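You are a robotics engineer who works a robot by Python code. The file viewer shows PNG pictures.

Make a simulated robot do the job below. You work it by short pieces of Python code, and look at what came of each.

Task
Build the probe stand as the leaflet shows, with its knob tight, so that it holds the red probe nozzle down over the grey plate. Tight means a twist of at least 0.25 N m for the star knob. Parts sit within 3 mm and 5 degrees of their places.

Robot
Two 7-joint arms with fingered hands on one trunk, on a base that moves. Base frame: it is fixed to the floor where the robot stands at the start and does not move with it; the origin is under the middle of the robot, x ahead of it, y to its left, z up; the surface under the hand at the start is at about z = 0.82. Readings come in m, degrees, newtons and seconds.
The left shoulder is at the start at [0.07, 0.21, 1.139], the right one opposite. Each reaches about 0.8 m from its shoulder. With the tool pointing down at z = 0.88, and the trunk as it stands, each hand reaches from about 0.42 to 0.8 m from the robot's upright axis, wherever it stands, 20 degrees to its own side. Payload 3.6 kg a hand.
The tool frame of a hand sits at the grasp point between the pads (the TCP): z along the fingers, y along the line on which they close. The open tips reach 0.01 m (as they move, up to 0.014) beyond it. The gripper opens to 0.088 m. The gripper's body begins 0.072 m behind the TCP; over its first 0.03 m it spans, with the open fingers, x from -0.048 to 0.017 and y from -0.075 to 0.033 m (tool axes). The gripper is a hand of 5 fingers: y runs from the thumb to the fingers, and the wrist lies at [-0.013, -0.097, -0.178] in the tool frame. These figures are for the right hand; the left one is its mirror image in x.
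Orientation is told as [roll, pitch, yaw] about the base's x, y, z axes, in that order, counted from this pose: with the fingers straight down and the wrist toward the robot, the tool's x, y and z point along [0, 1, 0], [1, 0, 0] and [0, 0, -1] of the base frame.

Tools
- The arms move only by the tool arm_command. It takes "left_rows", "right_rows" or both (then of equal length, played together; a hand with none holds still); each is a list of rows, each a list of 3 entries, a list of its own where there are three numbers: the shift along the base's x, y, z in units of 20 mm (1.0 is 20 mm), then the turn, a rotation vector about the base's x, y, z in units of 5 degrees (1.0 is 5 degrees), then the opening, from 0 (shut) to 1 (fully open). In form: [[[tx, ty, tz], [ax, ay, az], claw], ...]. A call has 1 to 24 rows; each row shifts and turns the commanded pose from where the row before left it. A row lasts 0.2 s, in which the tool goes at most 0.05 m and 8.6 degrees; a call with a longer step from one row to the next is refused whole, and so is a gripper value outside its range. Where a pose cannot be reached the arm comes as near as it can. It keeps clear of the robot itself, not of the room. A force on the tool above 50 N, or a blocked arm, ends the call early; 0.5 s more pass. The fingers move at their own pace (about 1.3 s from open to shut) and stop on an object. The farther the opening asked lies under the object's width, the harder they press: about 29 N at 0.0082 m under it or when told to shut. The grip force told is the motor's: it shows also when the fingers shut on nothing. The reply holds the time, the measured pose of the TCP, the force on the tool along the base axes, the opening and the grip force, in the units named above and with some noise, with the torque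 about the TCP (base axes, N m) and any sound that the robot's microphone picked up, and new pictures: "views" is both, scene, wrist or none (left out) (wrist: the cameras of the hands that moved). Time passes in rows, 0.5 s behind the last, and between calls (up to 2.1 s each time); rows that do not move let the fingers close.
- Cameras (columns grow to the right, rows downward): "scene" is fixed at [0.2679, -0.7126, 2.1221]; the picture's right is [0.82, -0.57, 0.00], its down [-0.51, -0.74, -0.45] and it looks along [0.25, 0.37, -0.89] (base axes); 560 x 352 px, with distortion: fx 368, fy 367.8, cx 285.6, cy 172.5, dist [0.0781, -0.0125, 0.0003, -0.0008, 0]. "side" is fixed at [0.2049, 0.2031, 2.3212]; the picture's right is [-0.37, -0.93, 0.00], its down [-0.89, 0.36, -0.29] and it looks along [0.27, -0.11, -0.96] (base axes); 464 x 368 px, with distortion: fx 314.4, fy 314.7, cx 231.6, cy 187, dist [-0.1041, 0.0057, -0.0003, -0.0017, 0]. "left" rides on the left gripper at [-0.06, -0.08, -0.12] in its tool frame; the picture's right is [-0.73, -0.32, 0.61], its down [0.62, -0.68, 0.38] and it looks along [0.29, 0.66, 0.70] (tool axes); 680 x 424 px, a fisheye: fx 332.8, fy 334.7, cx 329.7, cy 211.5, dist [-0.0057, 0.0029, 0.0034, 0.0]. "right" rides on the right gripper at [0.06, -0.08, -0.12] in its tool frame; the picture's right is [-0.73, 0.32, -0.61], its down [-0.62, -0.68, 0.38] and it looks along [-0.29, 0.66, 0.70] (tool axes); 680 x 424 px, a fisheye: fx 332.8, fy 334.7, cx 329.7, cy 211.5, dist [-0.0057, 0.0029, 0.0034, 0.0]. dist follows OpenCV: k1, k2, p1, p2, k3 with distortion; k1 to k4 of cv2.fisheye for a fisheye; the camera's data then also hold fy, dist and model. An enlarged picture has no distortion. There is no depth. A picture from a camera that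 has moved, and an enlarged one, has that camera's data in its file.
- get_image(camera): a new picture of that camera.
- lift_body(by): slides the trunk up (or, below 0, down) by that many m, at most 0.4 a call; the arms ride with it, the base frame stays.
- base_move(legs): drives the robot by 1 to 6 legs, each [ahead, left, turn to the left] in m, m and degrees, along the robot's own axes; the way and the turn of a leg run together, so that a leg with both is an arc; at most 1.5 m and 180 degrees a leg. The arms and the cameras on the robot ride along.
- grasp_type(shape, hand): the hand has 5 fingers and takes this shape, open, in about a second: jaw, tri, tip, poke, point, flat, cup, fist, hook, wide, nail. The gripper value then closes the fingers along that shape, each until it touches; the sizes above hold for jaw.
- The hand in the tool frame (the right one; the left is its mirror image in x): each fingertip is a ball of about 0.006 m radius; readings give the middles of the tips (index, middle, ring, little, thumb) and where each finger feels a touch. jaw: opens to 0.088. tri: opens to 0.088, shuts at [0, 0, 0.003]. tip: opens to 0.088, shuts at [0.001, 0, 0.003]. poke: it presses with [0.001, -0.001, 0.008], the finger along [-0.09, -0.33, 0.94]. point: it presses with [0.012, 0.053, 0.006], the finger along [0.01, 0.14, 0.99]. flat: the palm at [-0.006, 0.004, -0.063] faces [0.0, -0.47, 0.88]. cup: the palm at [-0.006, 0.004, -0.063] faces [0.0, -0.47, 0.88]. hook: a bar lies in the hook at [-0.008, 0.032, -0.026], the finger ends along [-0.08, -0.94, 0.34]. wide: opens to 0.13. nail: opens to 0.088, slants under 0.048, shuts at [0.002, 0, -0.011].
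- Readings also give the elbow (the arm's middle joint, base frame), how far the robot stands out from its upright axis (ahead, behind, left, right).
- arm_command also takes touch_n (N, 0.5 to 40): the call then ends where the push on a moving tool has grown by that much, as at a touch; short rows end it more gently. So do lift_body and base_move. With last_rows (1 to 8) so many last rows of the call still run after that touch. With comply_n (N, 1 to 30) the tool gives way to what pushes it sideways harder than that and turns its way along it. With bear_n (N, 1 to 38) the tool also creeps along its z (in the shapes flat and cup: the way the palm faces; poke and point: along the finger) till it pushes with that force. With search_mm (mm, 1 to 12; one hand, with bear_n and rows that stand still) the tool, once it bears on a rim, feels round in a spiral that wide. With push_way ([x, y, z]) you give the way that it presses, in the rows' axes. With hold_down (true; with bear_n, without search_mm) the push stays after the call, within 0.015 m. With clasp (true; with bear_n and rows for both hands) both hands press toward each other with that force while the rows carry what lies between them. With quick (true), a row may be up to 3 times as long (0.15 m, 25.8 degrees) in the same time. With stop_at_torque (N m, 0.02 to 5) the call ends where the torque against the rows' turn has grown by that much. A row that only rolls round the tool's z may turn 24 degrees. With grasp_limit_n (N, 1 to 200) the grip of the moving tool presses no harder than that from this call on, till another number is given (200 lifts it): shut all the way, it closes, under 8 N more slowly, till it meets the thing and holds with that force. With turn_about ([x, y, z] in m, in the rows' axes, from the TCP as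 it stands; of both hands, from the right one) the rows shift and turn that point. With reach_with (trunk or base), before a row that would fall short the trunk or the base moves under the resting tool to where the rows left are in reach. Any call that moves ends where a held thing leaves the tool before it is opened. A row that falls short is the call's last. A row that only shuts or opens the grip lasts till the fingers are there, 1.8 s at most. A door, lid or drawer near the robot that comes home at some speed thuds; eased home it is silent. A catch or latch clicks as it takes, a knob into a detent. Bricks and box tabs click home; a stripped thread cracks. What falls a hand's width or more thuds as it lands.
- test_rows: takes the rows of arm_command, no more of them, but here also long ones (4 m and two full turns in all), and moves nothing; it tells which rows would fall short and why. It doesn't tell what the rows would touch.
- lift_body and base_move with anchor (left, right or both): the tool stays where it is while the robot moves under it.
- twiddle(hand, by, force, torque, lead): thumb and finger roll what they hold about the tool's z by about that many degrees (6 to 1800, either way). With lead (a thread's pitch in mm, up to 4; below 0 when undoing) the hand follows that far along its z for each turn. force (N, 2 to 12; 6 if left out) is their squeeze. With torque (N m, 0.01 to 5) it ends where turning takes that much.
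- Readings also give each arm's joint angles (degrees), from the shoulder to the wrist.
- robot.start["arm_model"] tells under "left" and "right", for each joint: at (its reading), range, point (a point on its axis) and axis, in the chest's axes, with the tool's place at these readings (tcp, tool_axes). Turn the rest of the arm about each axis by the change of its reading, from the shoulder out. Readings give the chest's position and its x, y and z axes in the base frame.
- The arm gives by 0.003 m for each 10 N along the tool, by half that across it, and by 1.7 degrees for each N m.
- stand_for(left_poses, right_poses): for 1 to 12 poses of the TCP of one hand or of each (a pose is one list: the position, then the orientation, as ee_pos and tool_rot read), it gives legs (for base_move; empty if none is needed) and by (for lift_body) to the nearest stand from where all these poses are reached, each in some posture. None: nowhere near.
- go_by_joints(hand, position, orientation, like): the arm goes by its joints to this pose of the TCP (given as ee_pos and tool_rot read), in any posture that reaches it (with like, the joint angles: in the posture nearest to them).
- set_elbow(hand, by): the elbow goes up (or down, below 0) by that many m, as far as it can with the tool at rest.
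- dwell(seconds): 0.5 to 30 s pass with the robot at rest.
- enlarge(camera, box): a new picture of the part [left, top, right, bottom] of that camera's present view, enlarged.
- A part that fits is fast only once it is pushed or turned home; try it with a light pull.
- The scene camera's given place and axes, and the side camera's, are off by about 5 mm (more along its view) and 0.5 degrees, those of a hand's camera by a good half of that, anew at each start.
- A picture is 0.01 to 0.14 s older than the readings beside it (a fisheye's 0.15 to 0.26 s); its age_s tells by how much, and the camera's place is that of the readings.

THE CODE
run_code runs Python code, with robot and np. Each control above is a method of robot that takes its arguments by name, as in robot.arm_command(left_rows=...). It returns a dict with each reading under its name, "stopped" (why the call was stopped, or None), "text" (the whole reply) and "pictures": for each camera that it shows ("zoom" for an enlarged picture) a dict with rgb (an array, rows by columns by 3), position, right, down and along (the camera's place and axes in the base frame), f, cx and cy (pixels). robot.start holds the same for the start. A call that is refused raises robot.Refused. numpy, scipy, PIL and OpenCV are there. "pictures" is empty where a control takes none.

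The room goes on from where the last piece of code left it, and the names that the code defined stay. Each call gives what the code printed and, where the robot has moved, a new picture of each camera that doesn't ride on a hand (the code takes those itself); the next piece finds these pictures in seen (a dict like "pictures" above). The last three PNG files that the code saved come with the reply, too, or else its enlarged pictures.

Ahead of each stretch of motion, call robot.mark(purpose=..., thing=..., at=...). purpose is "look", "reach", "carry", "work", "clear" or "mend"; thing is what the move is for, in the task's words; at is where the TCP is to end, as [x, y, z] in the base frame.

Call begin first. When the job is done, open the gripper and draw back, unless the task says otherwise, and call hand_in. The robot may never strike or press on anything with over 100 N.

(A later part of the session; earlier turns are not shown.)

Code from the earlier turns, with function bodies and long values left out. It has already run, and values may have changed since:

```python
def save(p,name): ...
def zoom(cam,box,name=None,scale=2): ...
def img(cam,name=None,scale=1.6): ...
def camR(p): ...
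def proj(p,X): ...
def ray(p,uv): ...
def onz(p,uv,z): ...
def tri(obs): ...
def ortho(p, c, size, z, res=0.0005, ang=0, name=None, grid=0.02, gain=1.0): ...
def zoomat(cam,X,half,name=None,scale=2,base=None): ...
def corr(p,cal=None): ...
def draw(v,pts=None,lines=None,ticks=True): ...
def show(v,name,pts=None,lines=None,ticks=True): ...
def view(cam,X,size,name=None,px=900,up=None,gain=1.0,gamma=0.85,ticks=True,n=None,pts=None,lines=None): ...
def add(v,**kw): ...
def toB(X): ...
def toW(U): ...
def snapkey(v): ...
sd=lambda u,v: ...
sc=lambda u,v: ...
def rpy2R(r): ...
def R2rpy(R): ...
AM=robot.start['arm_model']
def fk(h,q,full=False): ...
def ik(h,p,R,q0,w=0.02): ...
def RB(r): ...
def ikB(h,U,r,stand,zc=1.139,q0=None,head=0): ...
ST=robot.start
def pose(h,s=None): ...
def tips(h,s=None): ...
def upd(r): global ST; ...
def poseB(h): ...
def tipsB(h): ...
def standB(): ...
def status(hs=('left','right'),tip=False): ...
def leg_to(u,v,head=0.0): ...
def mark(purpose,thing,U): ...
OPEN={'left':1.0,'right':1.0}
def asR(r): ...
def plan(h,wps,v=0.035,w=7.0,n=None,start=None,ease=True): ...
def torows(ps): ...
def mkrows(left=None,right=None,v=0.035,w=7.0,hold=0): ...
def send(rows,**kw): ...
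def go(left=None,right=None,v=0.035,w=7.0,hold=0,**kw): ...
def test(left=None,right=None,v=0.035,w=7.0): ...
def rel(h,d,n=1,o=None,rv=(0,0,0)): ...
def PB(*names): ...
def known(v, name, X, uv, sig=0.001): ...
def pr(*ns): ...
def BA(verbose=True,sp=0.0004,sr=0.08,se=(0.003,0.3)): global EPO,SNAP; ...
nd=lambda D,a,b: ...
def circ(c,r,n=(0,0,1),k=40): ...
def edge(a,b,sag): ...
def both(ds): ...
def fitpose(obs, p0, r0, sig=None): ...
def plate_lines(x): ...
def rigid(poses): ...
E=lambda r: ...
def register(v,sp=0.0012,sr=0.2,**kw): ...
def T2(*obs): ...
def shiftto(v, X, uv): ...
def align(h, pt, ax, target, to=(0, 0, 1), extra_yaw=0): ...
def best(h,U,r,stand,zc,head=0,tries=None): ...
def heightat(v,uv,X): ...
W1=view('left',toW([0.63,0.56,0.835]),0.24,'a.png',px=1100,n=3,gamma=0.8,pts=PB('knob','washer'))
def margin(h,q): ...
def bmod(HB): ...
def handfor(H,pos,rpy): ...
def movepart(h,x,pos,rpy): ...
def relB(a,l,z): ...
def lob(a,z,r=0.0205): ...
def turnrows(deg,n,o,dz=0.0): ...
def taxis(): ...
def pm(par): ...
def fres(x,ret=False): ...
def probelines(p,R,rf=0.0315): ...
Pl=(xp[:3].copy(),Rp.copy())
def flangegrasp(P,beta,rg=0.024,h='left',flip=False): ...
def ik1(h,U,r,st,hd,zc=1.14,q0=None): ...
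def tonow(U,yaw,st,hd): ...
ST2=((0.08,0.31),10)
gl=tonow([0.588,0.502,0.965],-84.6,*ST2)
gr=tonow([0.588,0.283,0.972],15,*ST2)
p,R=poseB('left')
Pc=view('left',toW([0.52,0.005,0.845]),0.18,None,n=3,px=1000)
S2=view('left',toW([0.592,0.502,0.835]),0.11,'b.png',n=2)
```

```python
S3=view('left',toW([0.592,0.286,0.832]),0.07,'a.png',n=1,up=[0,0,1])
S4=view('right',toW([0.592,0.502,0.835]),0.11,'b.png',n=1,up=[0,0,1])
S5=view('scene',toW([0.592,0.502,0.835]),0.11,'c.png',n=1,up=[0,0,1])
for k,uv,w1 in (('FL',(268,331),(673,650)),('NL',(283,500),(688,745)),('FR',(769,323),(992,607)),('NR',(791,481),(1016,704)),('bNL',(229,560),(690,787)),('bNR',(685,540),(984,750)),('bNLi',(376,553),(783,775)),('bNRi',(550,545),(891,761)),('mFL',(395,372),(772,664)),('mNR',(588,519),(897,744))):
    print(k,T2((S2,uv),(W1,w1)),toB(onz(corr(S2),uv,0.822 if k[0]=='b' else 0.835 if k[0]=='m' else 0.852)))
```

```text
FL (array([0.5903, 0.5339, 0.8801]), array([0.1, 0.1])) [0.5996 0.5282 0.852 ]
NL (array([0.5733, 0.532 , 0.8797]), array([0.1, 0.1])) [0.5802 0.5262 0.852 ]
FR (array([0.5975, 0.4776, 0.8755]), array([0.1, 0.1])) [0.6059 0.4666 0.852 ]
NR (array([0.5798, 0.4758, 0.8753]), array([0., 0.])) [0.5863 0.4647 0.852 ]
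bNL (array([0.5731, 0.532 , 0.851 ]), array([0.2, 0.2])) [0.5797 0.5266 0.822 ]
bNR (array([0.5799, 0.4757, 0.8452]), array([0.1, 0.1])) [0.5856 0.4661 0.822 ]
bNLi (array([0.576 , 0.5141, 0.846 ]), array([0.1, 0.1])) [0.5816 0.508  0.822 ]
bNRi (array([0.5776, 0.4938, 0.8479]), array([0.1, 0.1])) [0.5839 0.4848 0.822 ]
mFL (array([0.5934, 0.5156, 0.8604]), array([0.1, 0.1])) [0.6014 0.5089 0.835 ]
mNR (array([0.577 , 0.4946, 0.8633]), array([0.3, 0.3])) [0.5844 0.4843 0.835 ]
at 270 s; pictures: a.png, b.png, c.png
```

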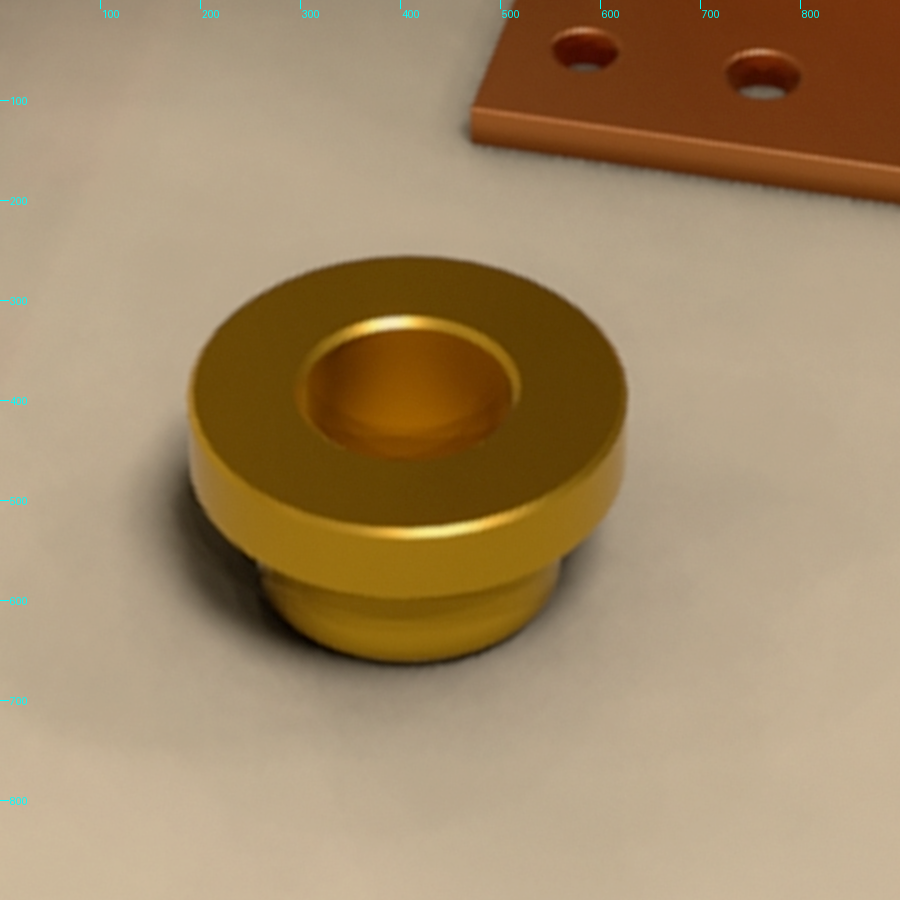

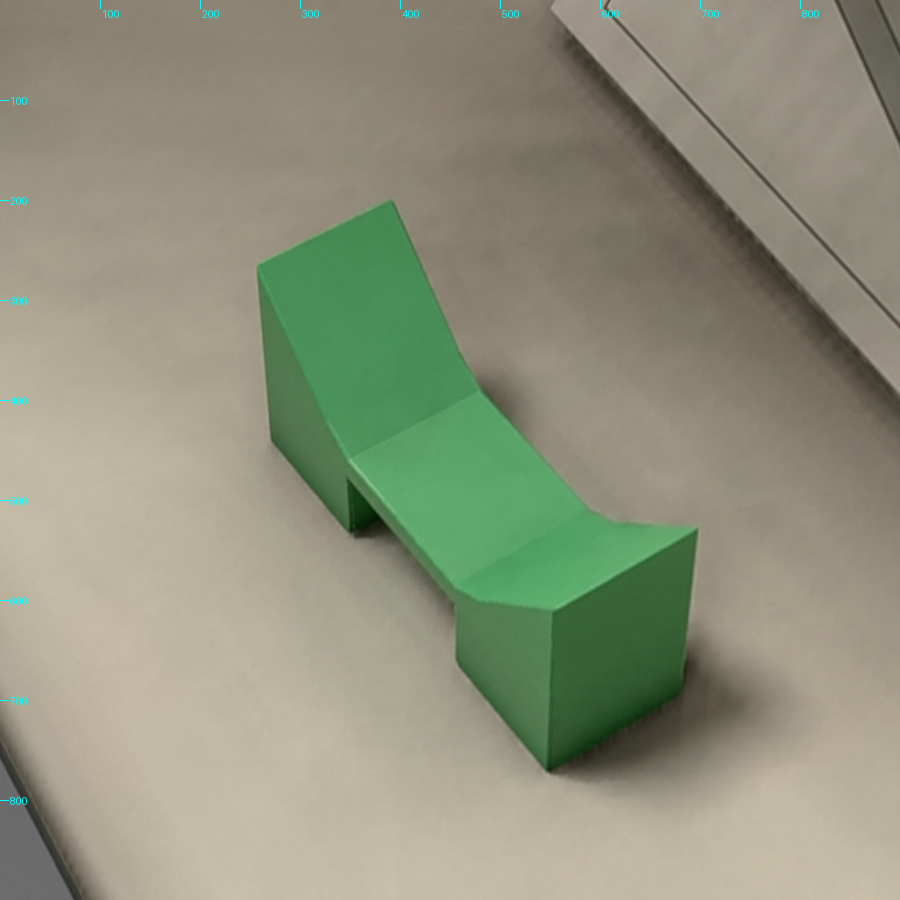

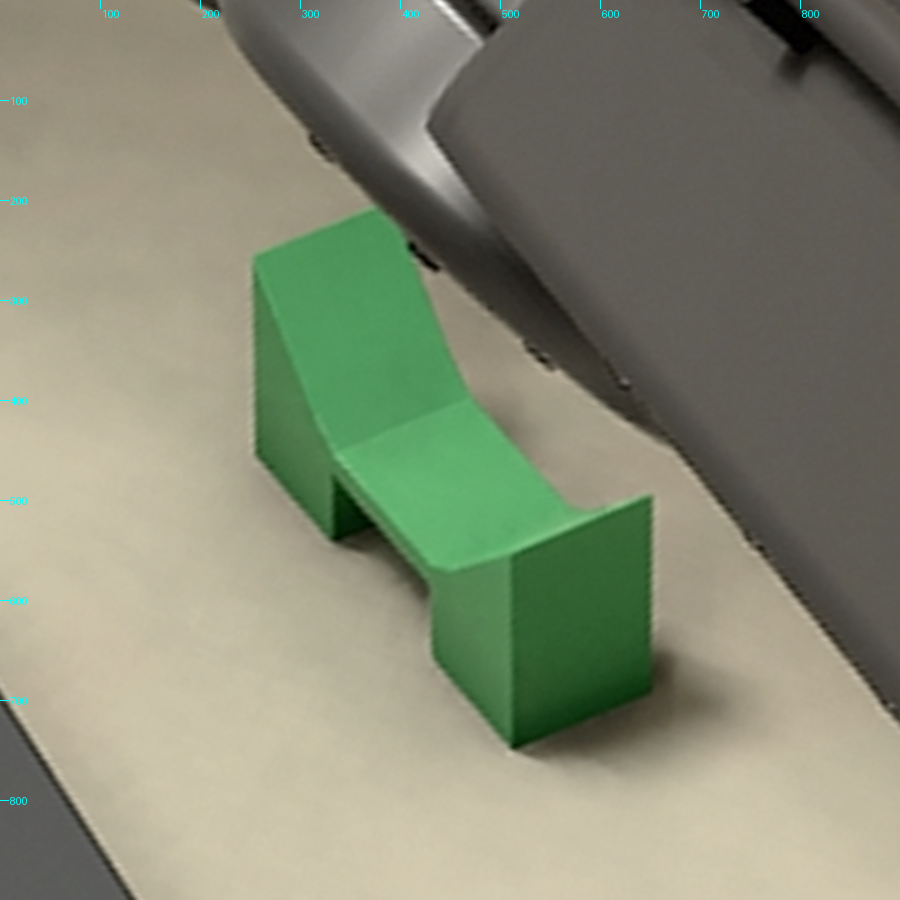

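```python
S1=view('right',toW([0.592,0.286,0.835]),0.09,'a.png',n=2)
S2=view('left',toW([0.592,0.502,0.835]),0.11,'b.png',n=2)
print(img('left')['age_s'] if 'age_s' in img('left') else img('left').keys())
```

```text
0.235
at 270 s; pictures: a.png, b.png
```

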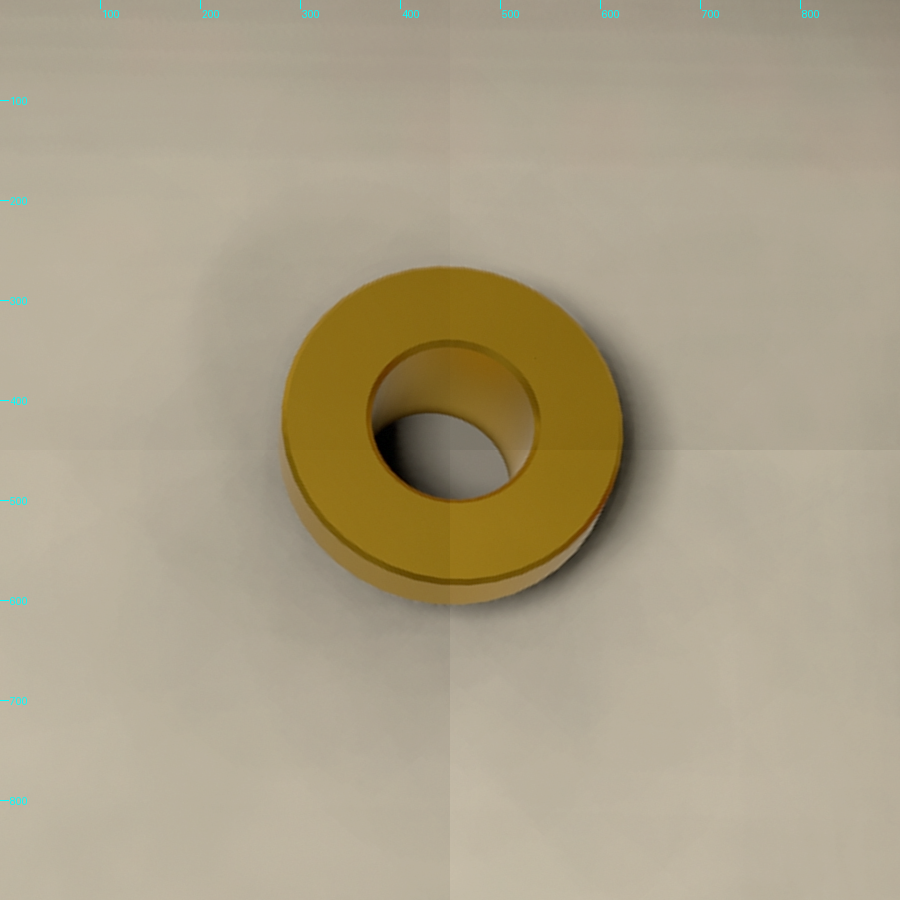

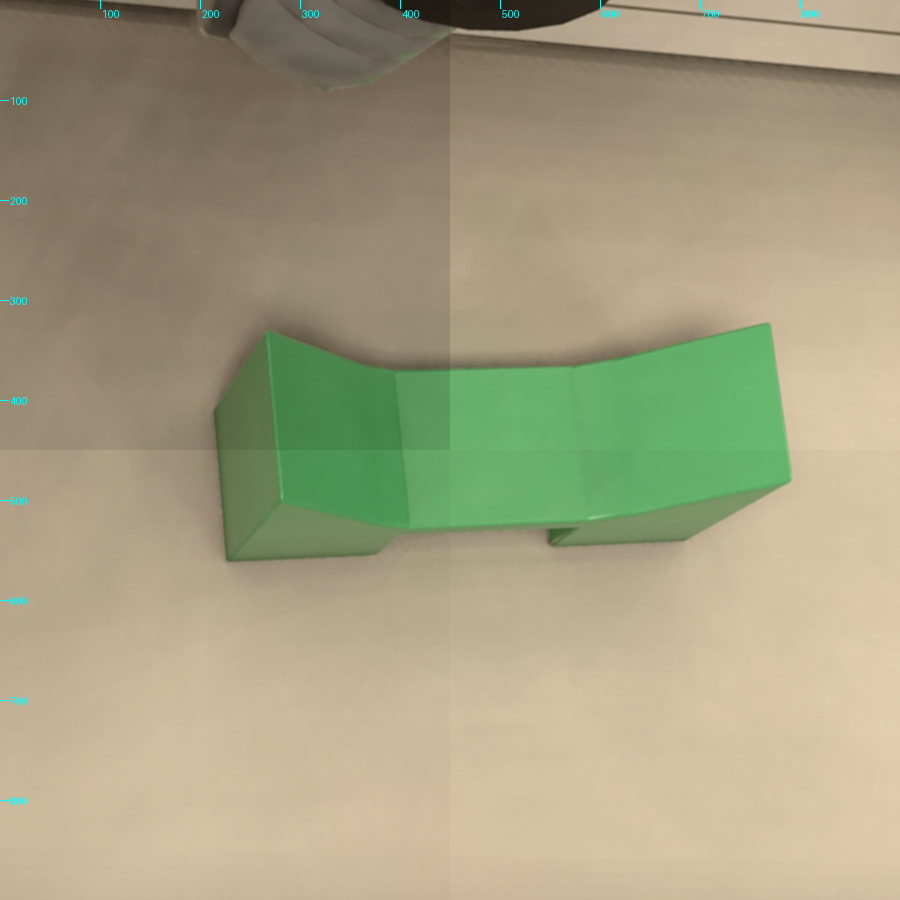

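```python
print('bush',T2((S1,(453,421)),(S3,(408,388))))
cs={}
for k,uv,w in (('FL',(268,331),(392,200)),('NL',(283,500),(258,266)),('FR',(769,323),(697,528)),('NR',(791,481),(553,610)),('bNL',(229,560),(272,441)),('bNR',(685,540),(549,771)),('bNLi',(376,553),(350,532)),('bNRi',(550,545),(457,661)),('mFL',(395,372),(480,390)),('mNR',(588,519),(455,585))):
    cs[k]=T2((S2,uv),(S4,w)); print(k,cs[k])
sc=np.mean([cs[k][0] for k in('FL','NL','FR','NR')],0); print(sc)
bc=T2((S1,(453,421)),(S3,(408,388)))[0]
Rl=rpy2R([0,0,-84.3]); Rr=rpy2R([0,0,15])
gl=np.array([sc[0],sc[1]+0.002,0.875])-Rl@[0.002,0,0]; gr=np.array([bc[0],bc[1]+0.001,0.862])-Rr@[-0.001,0,0]
mark('reach','bushing and green saddle',gr)
r=go(left=[(gl,Rl,0.95)],right=[(gr,Rr,0.6)],v=0.03,hold=2)
status(['left','right'])
S1=view('right',toW([0.592,0.286,0.84]),0.1,'a.png',n=2)
S2=view('left',toW([0.592,0.5,0.845]),0.13,'b.png',n=2)
```

```text
bush (array([0.5948, 0.2859, 0.8373]), array([0.6, 0.6]))
FL (array([0.5989, 0.5283, 0.852 ]), array([0.7, 0.7]))
NL (array([0.5795, 0.5263, 0.8519]), array([0.7, 0.7]))
FR (array([0.605 , 0.4669, 0.8523]), array([0.8, 0.8]))
NR (array([0.5854, 0.4649, 0.8521]), array([0.8, 0.8]))
bNL (array([0.5796, 0.5261, 0.8186]), array([0.8, 0.8]))
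bNR (array([0.5858, 0.4649, 0.8189]), array([0.6, 0.6]))
bNLi (array([0.5814, 0.5074, 0.8195]), array([0.8, 0.8]))
bNRi (array([0.5839, 0.4839, 0.819 ]), array([0.7, 0.7]))
mFL (array([0.6008, 0.509 , 0.8347]), array([0.7, 0.7]))
mNR (array([0.5838, 0.4842, 0.8345]), array([0.7, 0.7]))
[0.5922 0.4966 0.8521]
t 271.2 stopped: None stand [0.0799 0.3151] 9.78 chest z 1.1374
left [0.5896 0.4972 0.875 ] [  0.   -0.1 -84.3] F [ 0.4 -0.3  0.1] T [-0.01  0.01  0.  ] open 0.0828 grip 0.1 q [  90.   37. -105.   82.  126.  -54.  -64.]
right [0.5949 0.2876 0.8614] [ 0.1 -0.1 15.1] F [-0.4  0.4  0.5] T [-0.01 -0.02  0.  ] open 0.054 grip 0.1 q [  97.   40. -117.  118.   43.  -62.   91.]
  | left joints allow a turn about the tool's z of: [40.0, -30.0]
  | right joints allow a turn about the tool's z of: [110.0, -40.0]
at 271 s; pictures: scene, side, a.png, b.png
```

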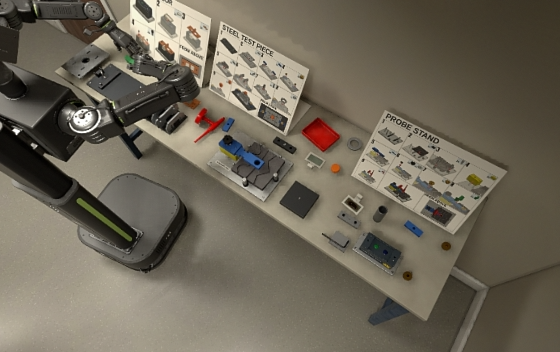

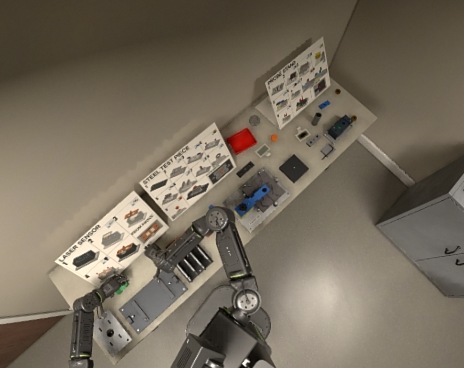

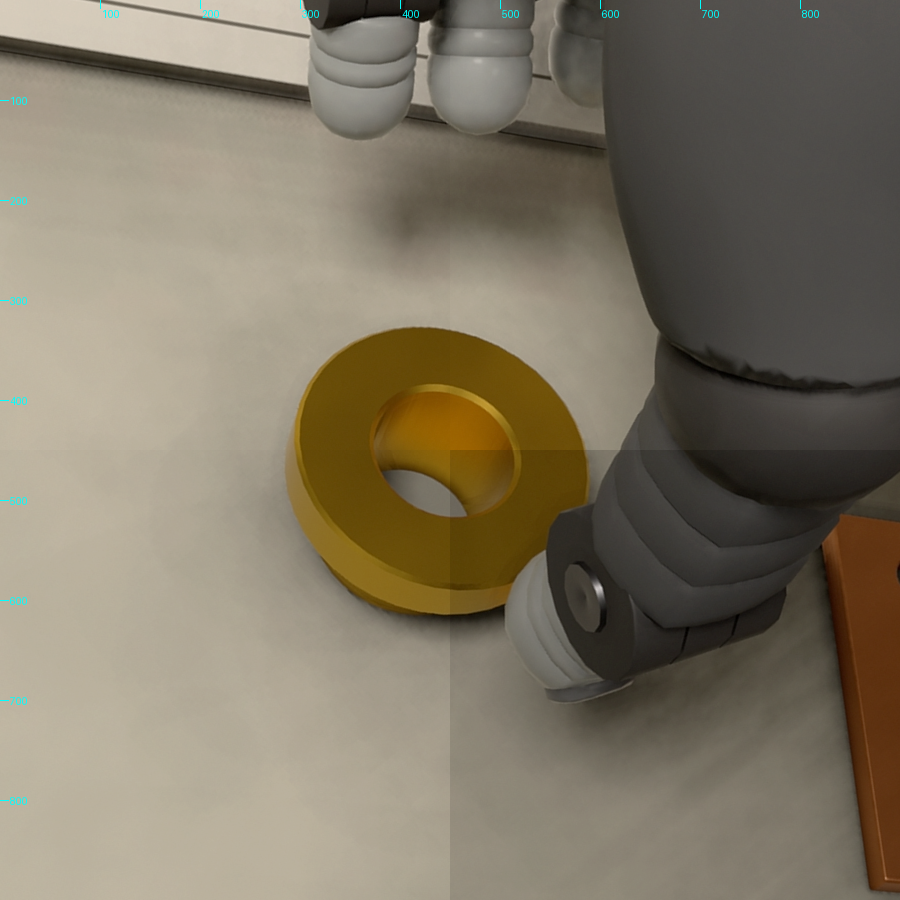

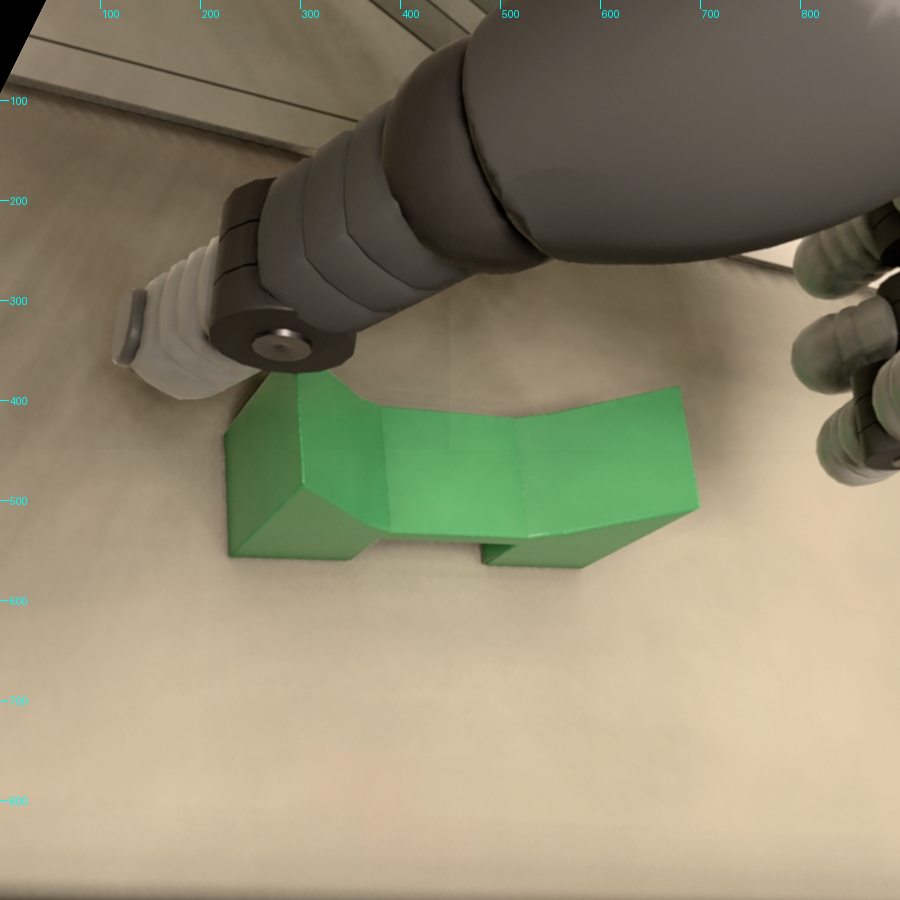

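```python
S3=view('left',toW([0.594,0.286,0.845]),0.11,'a.png',n=1,up=[0,0,1],lines=[circ(t,0.006,t-corr(S2)['position']) for t in tips('right')])
S4=view('right',toW([0.592,0.497,0.85]),0.13,'b.png',n=1,up=[0,0,1],lines=[circ(t,0.006,t-corr(S1)['position']) for t in tips('left')])
SM=lambda sx,sy,z,L=0.0308:[sx*L,sy*0.0098,z]   # saddle model: x along its length, origin at the middle of its foot
# here model x points to -v (right), model y to +u
xs=fitpose([(S2,SM(-1,-1,0.033),(303,485)),(S2,SM(1,1,0.033),(679,386)),(S2,SM(1,-1,0.033),(698,508)),(S2,SM(-1,-1,0),(229,556)),(S2,SM(-1,1,0),(224,436)),(S2,SM(1,-1,0),(582,568)),(S2,SM(-1,-1,0,0.0118),(350,559)),(S2,SM(1,-1,0,0.0118),(483,564))],[0.592,0.497,0.82],[0,0,-84.3],sig=np.array([1,1,0.002,0.2,0.2,10]))
print([toB(onz(corr(S1),(445,450),z)) for z in (0.837,0.839)])
show(S1,'c.png',lines=[circ(onz(corr(S1),(445,450),0.838),0.017)]+[circ(t,0.006,t-corr(S1)['position']) for t in tips('right')])
```

```text
pose [0.5923 0.4953 0.8213] [  0.04  -0.03 -84.26] res 0.8
[array([0.5938, 0.2858, 0.837 ]), array([0.5925, 0.2863, 0.839 ])]
at 271 s; pictures: a.png, b.png, c.png
```

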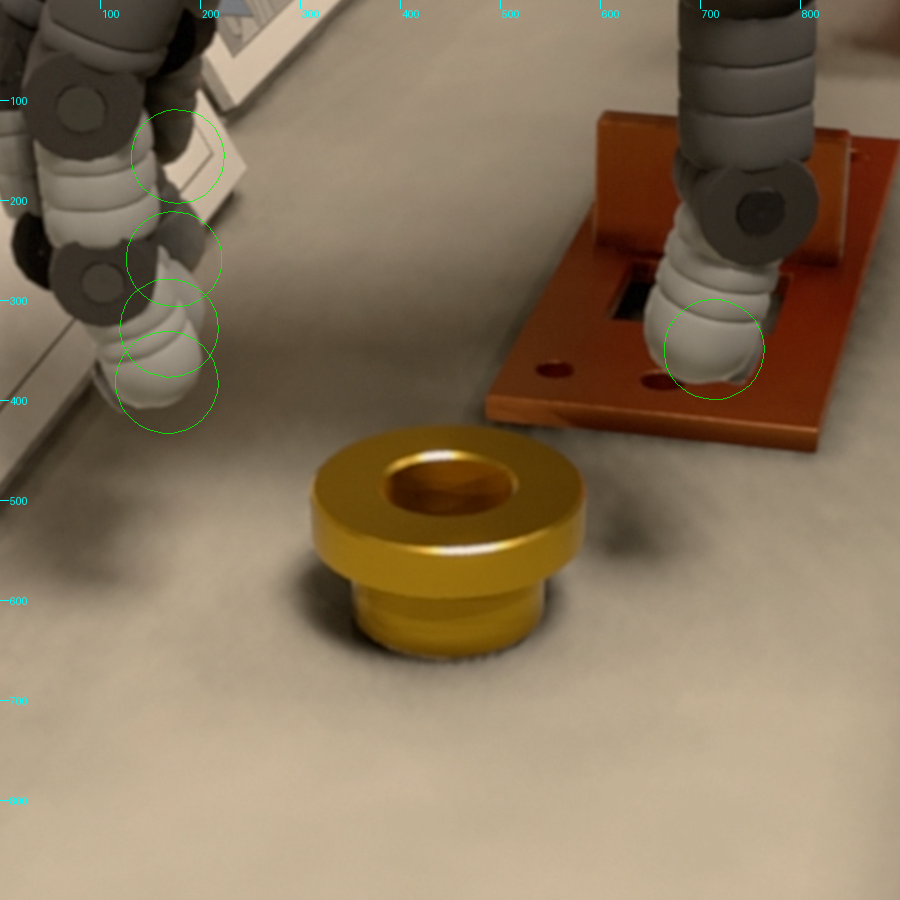

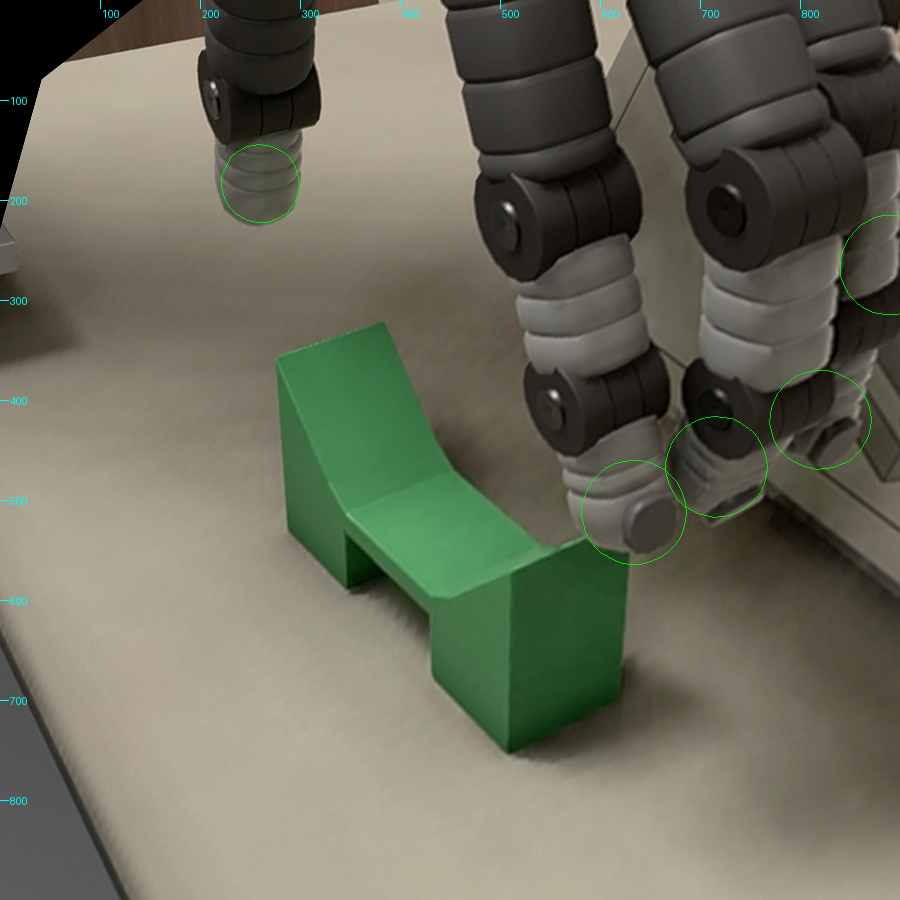

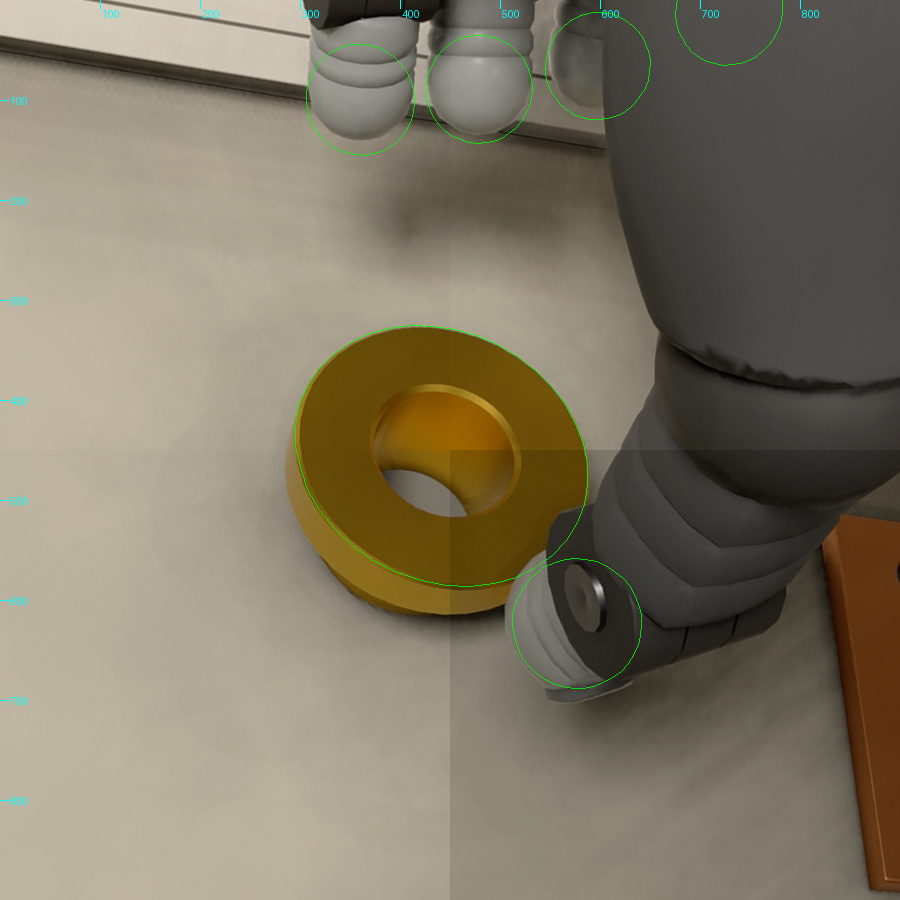

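```python
dl=np.array([0.0004,-0.0025,-0.0305]); dr=np.array([-0.0023,-0.0005,-0.0233])
mark('reach','bushing and green saddle',poseB('right')[0]+dr)
def steps(h,d,fr,o):
    out=[]
    for i,f in enumerate(fr):
        out+=rel(h,[d[0]*(i==0),d[1]*(i==0),d[2]*f],1,o=o[i])
    return out
r=send(dict(left_rows=steps('left',dl,[0.3,0.45,0.25],[0.93,0.9,0.85]),right_rows=steps('right',dr,[0.3,0.45,0.25],[0.58,0.55,0.5])))
status(['left','right'])
r=send(dict(left_rows=rel('left',[0,0,0],1,o=0),right_rows=rel('right',[0,0,0],1,o=0)),grasp_limit_n=12)
status(['left','right'],True)
S3=view('left',toW([0.594,0.286,0.84]),0.09,'a.png',n=1,up=[0,0,1])
S4=view('right',toW([0.592,0.497,0.84]),0.12,'b.png',n=1,up=[0,0,1])
```

```text
t 272.4 stopped: None stand [0.0799 0.3151] 9.78 chest z 1.1375
left [0.5912 0.4952 0.8448] [  0.   -0.1 -84.3] F [0.4 0.6 0.6] T [0.04 0.01 0.03] open 0.0773 grip 13.8 q [  86.   36. -105.   80.  125.  -52.  -66.]
right [0.5938 0.2877 0.8387] [ 0.1  0.  15. ] F [ 0.4 -0.6 -0.7] T [-0.04 -0.01 -0.01] open 0.0422 grip 0.0 q [  94.   40. -118.  117.   39.  -62.   93.]
  | left_touch: [[-0.0054, 0.0314, -0.0089], -, -, -, [-0.0002, -0.0313, -0.0033]]
  | left joints allow a turn about the tool's z of: [40.0, -30.0]
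  | right joints allow a turn about the tool's z of: [110.0, -50.0]
t 274.1 stopped: None stand [0.0799 0.3151] 9.78 chest z 1.1374
left [0.5915 0.4947 0.8444] [  0.   -0.1 -84.3] F [-1.   0.2  1. ] T [-0.03  0.02 -0.01] open 0.073 grip 12.1 q [  86.   36. -104.   80.  125.  -52.  -66.]
   tips [[-0.0049, 0.0388, 0.0038], [0.009, 0.0369, 0.0035], [0.0232, 0.0376, 0.0004], [0.0356, 0.0376, -0.0113], [-0.0006, -0.036, 0.0046]]
right [0.5938 0.288  0.8388] [ 0.1  0.  15.1] F [-0.1  0.6 -0.1] T [ 0.01 -0.   -0.02] open 0.0265 grip 10.0 q [  94.   40. -118.  117.   39.  -62.   93.]
   tips [[0.0051, 0.0188, 0.0039], [-0.0105, 0.0199, 0.0034], [-0.023, 0.0139, -0.0005], [-0.0363, 0.0153, -0.0099], [0.0002, -0.0197, 0.002]]
  | left_touch: [[-0.005, 0.0301, -0.0085], -, -, -, [0.0007, -0.0321, 0.0009]]
  | right_touch: [[0.0038, 0.0167, 0.0037], [-0.0081, 0.0168, 0.0044], -, -, [0.0, -0.0165, 0.0024]]
  | left joints allow a turn about the tool's z of: [40.0, -30.0]
  | right joints allow a turn about the tool's z of: [110.0, -50.0]
at 274 s; pictures: scene, side, a.png, b.png
```

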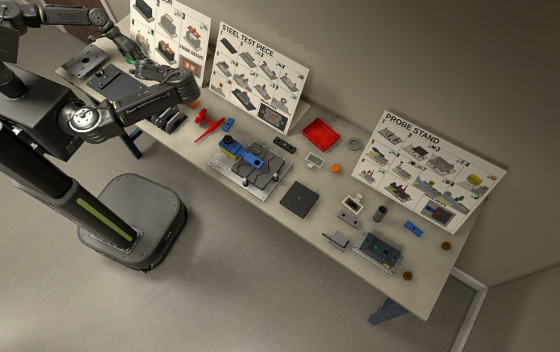

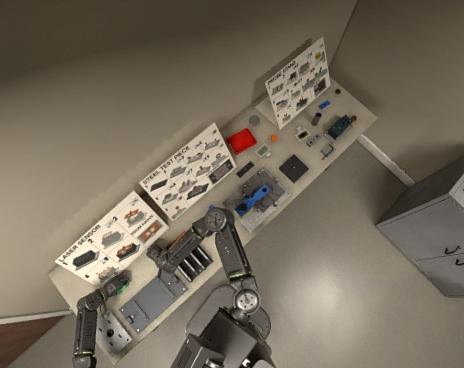

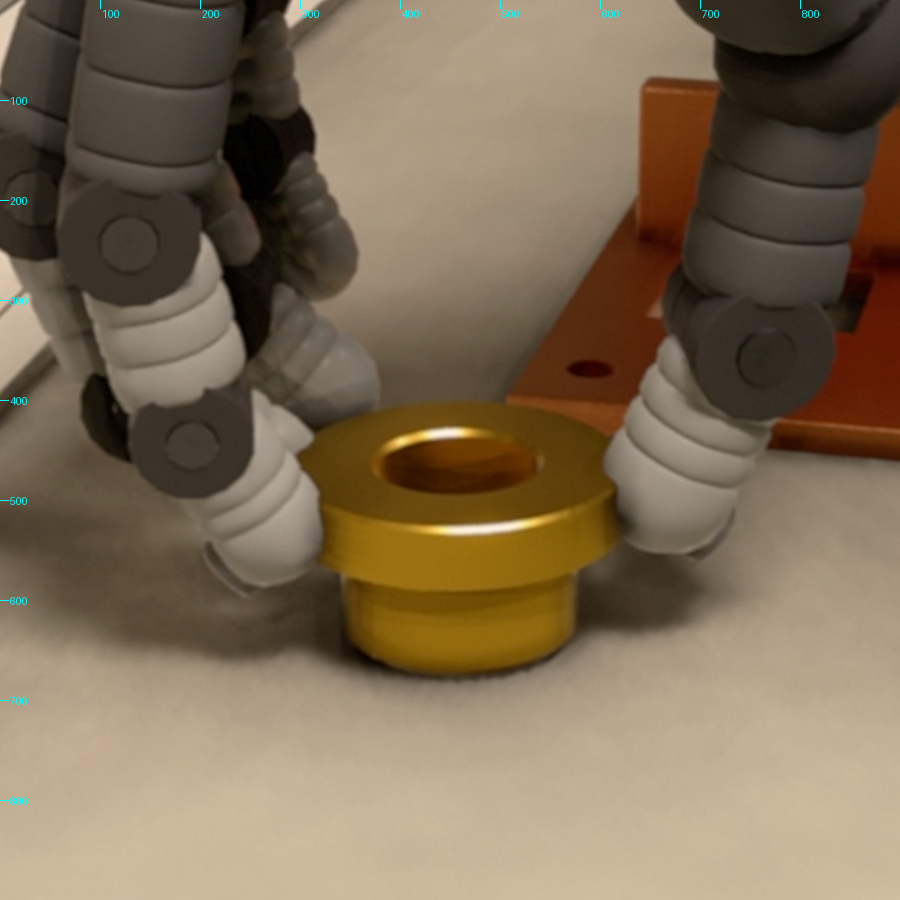

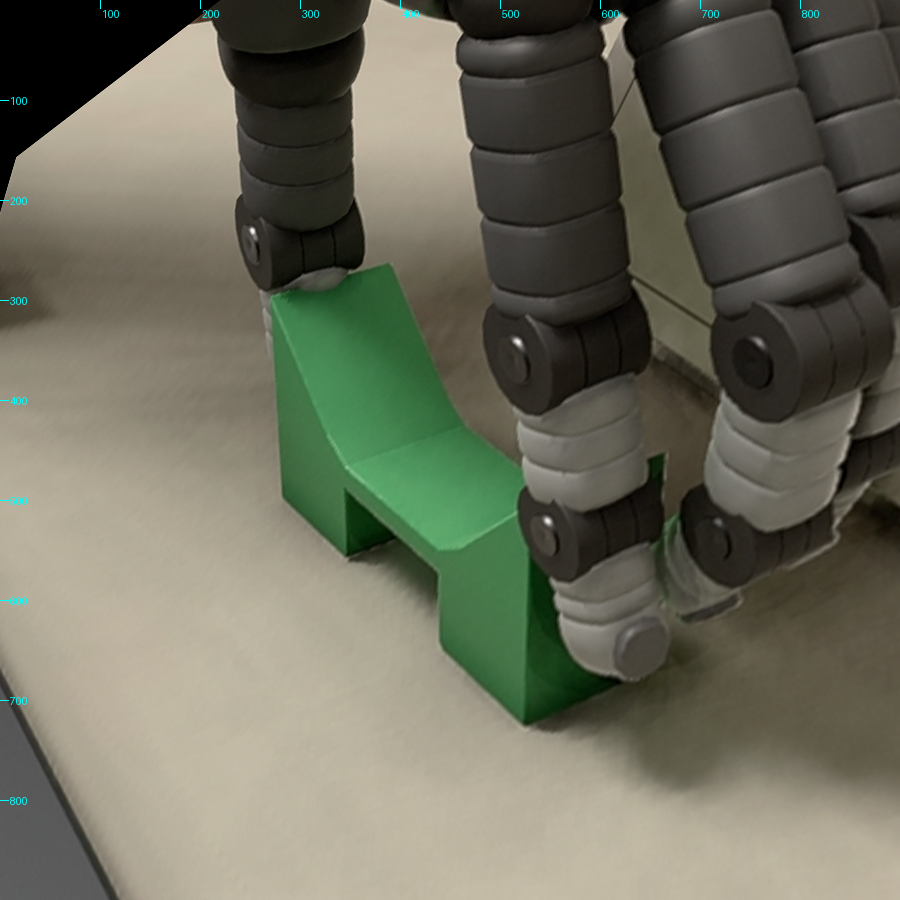

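```python
r=send(dict(left_rows=rel('left',[0,0,0],2,o=0)),grasp_limit_n=20)
status(['left'],True)
ST3=((0.03,-0.24),5)
# where both hands should stand when the drive ends
aL=np.array([0.46,-0.075,0.975]); aR=np.array([0.475,-0.295,0.975])
gl=tonow(aL,0,*ST3); gr=tonow(aR,3,*ST3); print(gl,gr)
mark('carry','bushing and green saddle',aR)
pl,_=poseB('left'); prr,_=poseB('right')
Lw=[(pl+[0,0,0.02],None,None,0.012),(pl+[-0.005,0,0.09],None,None),(gl[0],gl[1],None)]; Rw=[(prr+[0,0,0.02],None,None,0.012),(prr+[-0.005,0,0.10],None,None),(gr[0],gr[1],None)]
test(left=Lw,right=Rw,w=8)
r=go(left=Lw[:1],right=Rw[:1],hold=1)
status(['left','right'],True)
S3=view('left',toW([0.594,0.286,0.855]),0.09,'a.png',n=1,up=[0,0,1])
S4=view('right',toW([0.592,0.497,0.86]),0.12,'b.png',n=1,up=[0,0,1])
S2=view('left',toW([0.592,0.497,0.86]),0.12,'c.png',n=2)
```

```text
t 275.1 stopped: None stand [0.0799 0.3151] 9.78 chest z 1.1374
left [0.5915 0.4944 0.843 ] [  0.    0.  -84.3] F [ 0.4 -0.1  0.5] T [-0.03 -0.01  0.01] open 0.0638 grip 20.0 q [  86.   35. -105.   80.  125.  -52.  -66.]
   tips [[-0.0041, 0.0364, 0.0038], [0.0094, 0.0379, 0.0034], [0.0227, 0.0347, 0.0001], [0.0366, 0.0365, -0.0112], [0.0, -0.0318, 0.0037]]
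  | left_touch: [[-0.0039, 0.0345, 0.004], [0.0091, 0.0338, 0.0024], -, -, [-0.0008, -0.0282, 0.003]]
  | right_touch: [[0.0033, 0.0155, 0.003], [-0.0083, 0.0163, 0.0037], -, -, [0.0004, -0.016, 0.0015]]
  | left joints allow a turn about the tool's z of: [40.0, -30.0]
(array([0.4947, 0.5154, 0.975 ]), [0, 0, np.float64(4.779330710351889)]) (array([0.5279, 0.2974, 0.975 ]), [0, 0, np.float64(7.779330710351889)])
16 rows: every row is in reach
left fingertips at the last pose, as now bent (base frame): [[0.312, 0.67, 0.972], [0.307, 0.682, 0.973], [0.298, 0.693, 0.976], [0.294, 0.706, 0.987], [0.248, 0.643, 0.973]]
right fingertips at the last pose, as now bent (base frame): [[0.399, 0.479, 0.972], [0.407, 0.466, 0.972], [0.408, 0.452, 0.975], [0.416, 0.441, 0.985], [0.368, 0.456, 0.973]]
t 276.4 stopped: None stand [0.0799 0.3151] 9.78 chest z 1.1468
left [0.5909 0.4947 0.8646] [  0.   -0.1 -84.3] F [0.9 0.9 0.5] T [-0.01 -0.03  0.03] open 0.0569 grip 20.1 q [  87.   36. -104.   81.  124.  -53.  -65.]
   tips [[-0.0051, 0.0363, 0.0042], [0.0091, 0.0367, 0.0029], [0.0227, 0.0332, 0.001], [0.0354, 0.0348, -0.01], [-0.0003, -0.0333, 0.0032]]
right [0.5912 0.287  0.8586] [ 0.1  0.  15.1] F [-0.7  0.7 -0.1] T [0.01 0.01 0.  ] open 0.0254 grip 11.7 q [  94.   40. -117.  118.   41.  -62.   92.]
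   tips [[0.0045, 0.0182, 0.0031], [-0.0098, 0.019, 0.0022], [-0.023, 0.0139, -0.0005], [-0.0363, 0.0153, -0.0099], [0.0002, -0.0197, 0.002]]
  | left_touch: [[-0.0054, 0.033, 0.0034], [0.0083, 0.0325, 0.0025], -, -, [0.0004, -0.0292, 0.004]]
  | right_touch: [[0.0033, 0.015, 0.004], [-0.0084, 0.0164, 0.003], -, -, [0.0, -0.0162, 0.0019]]
  | left joints allow a turn about the tool's z of: [40.0, -30.0]
  | right joints allow a turn about the tool's z of: [110.0, -40.0]
at 276 s; pictures: scene, side, a.png, b.png, c.png
```

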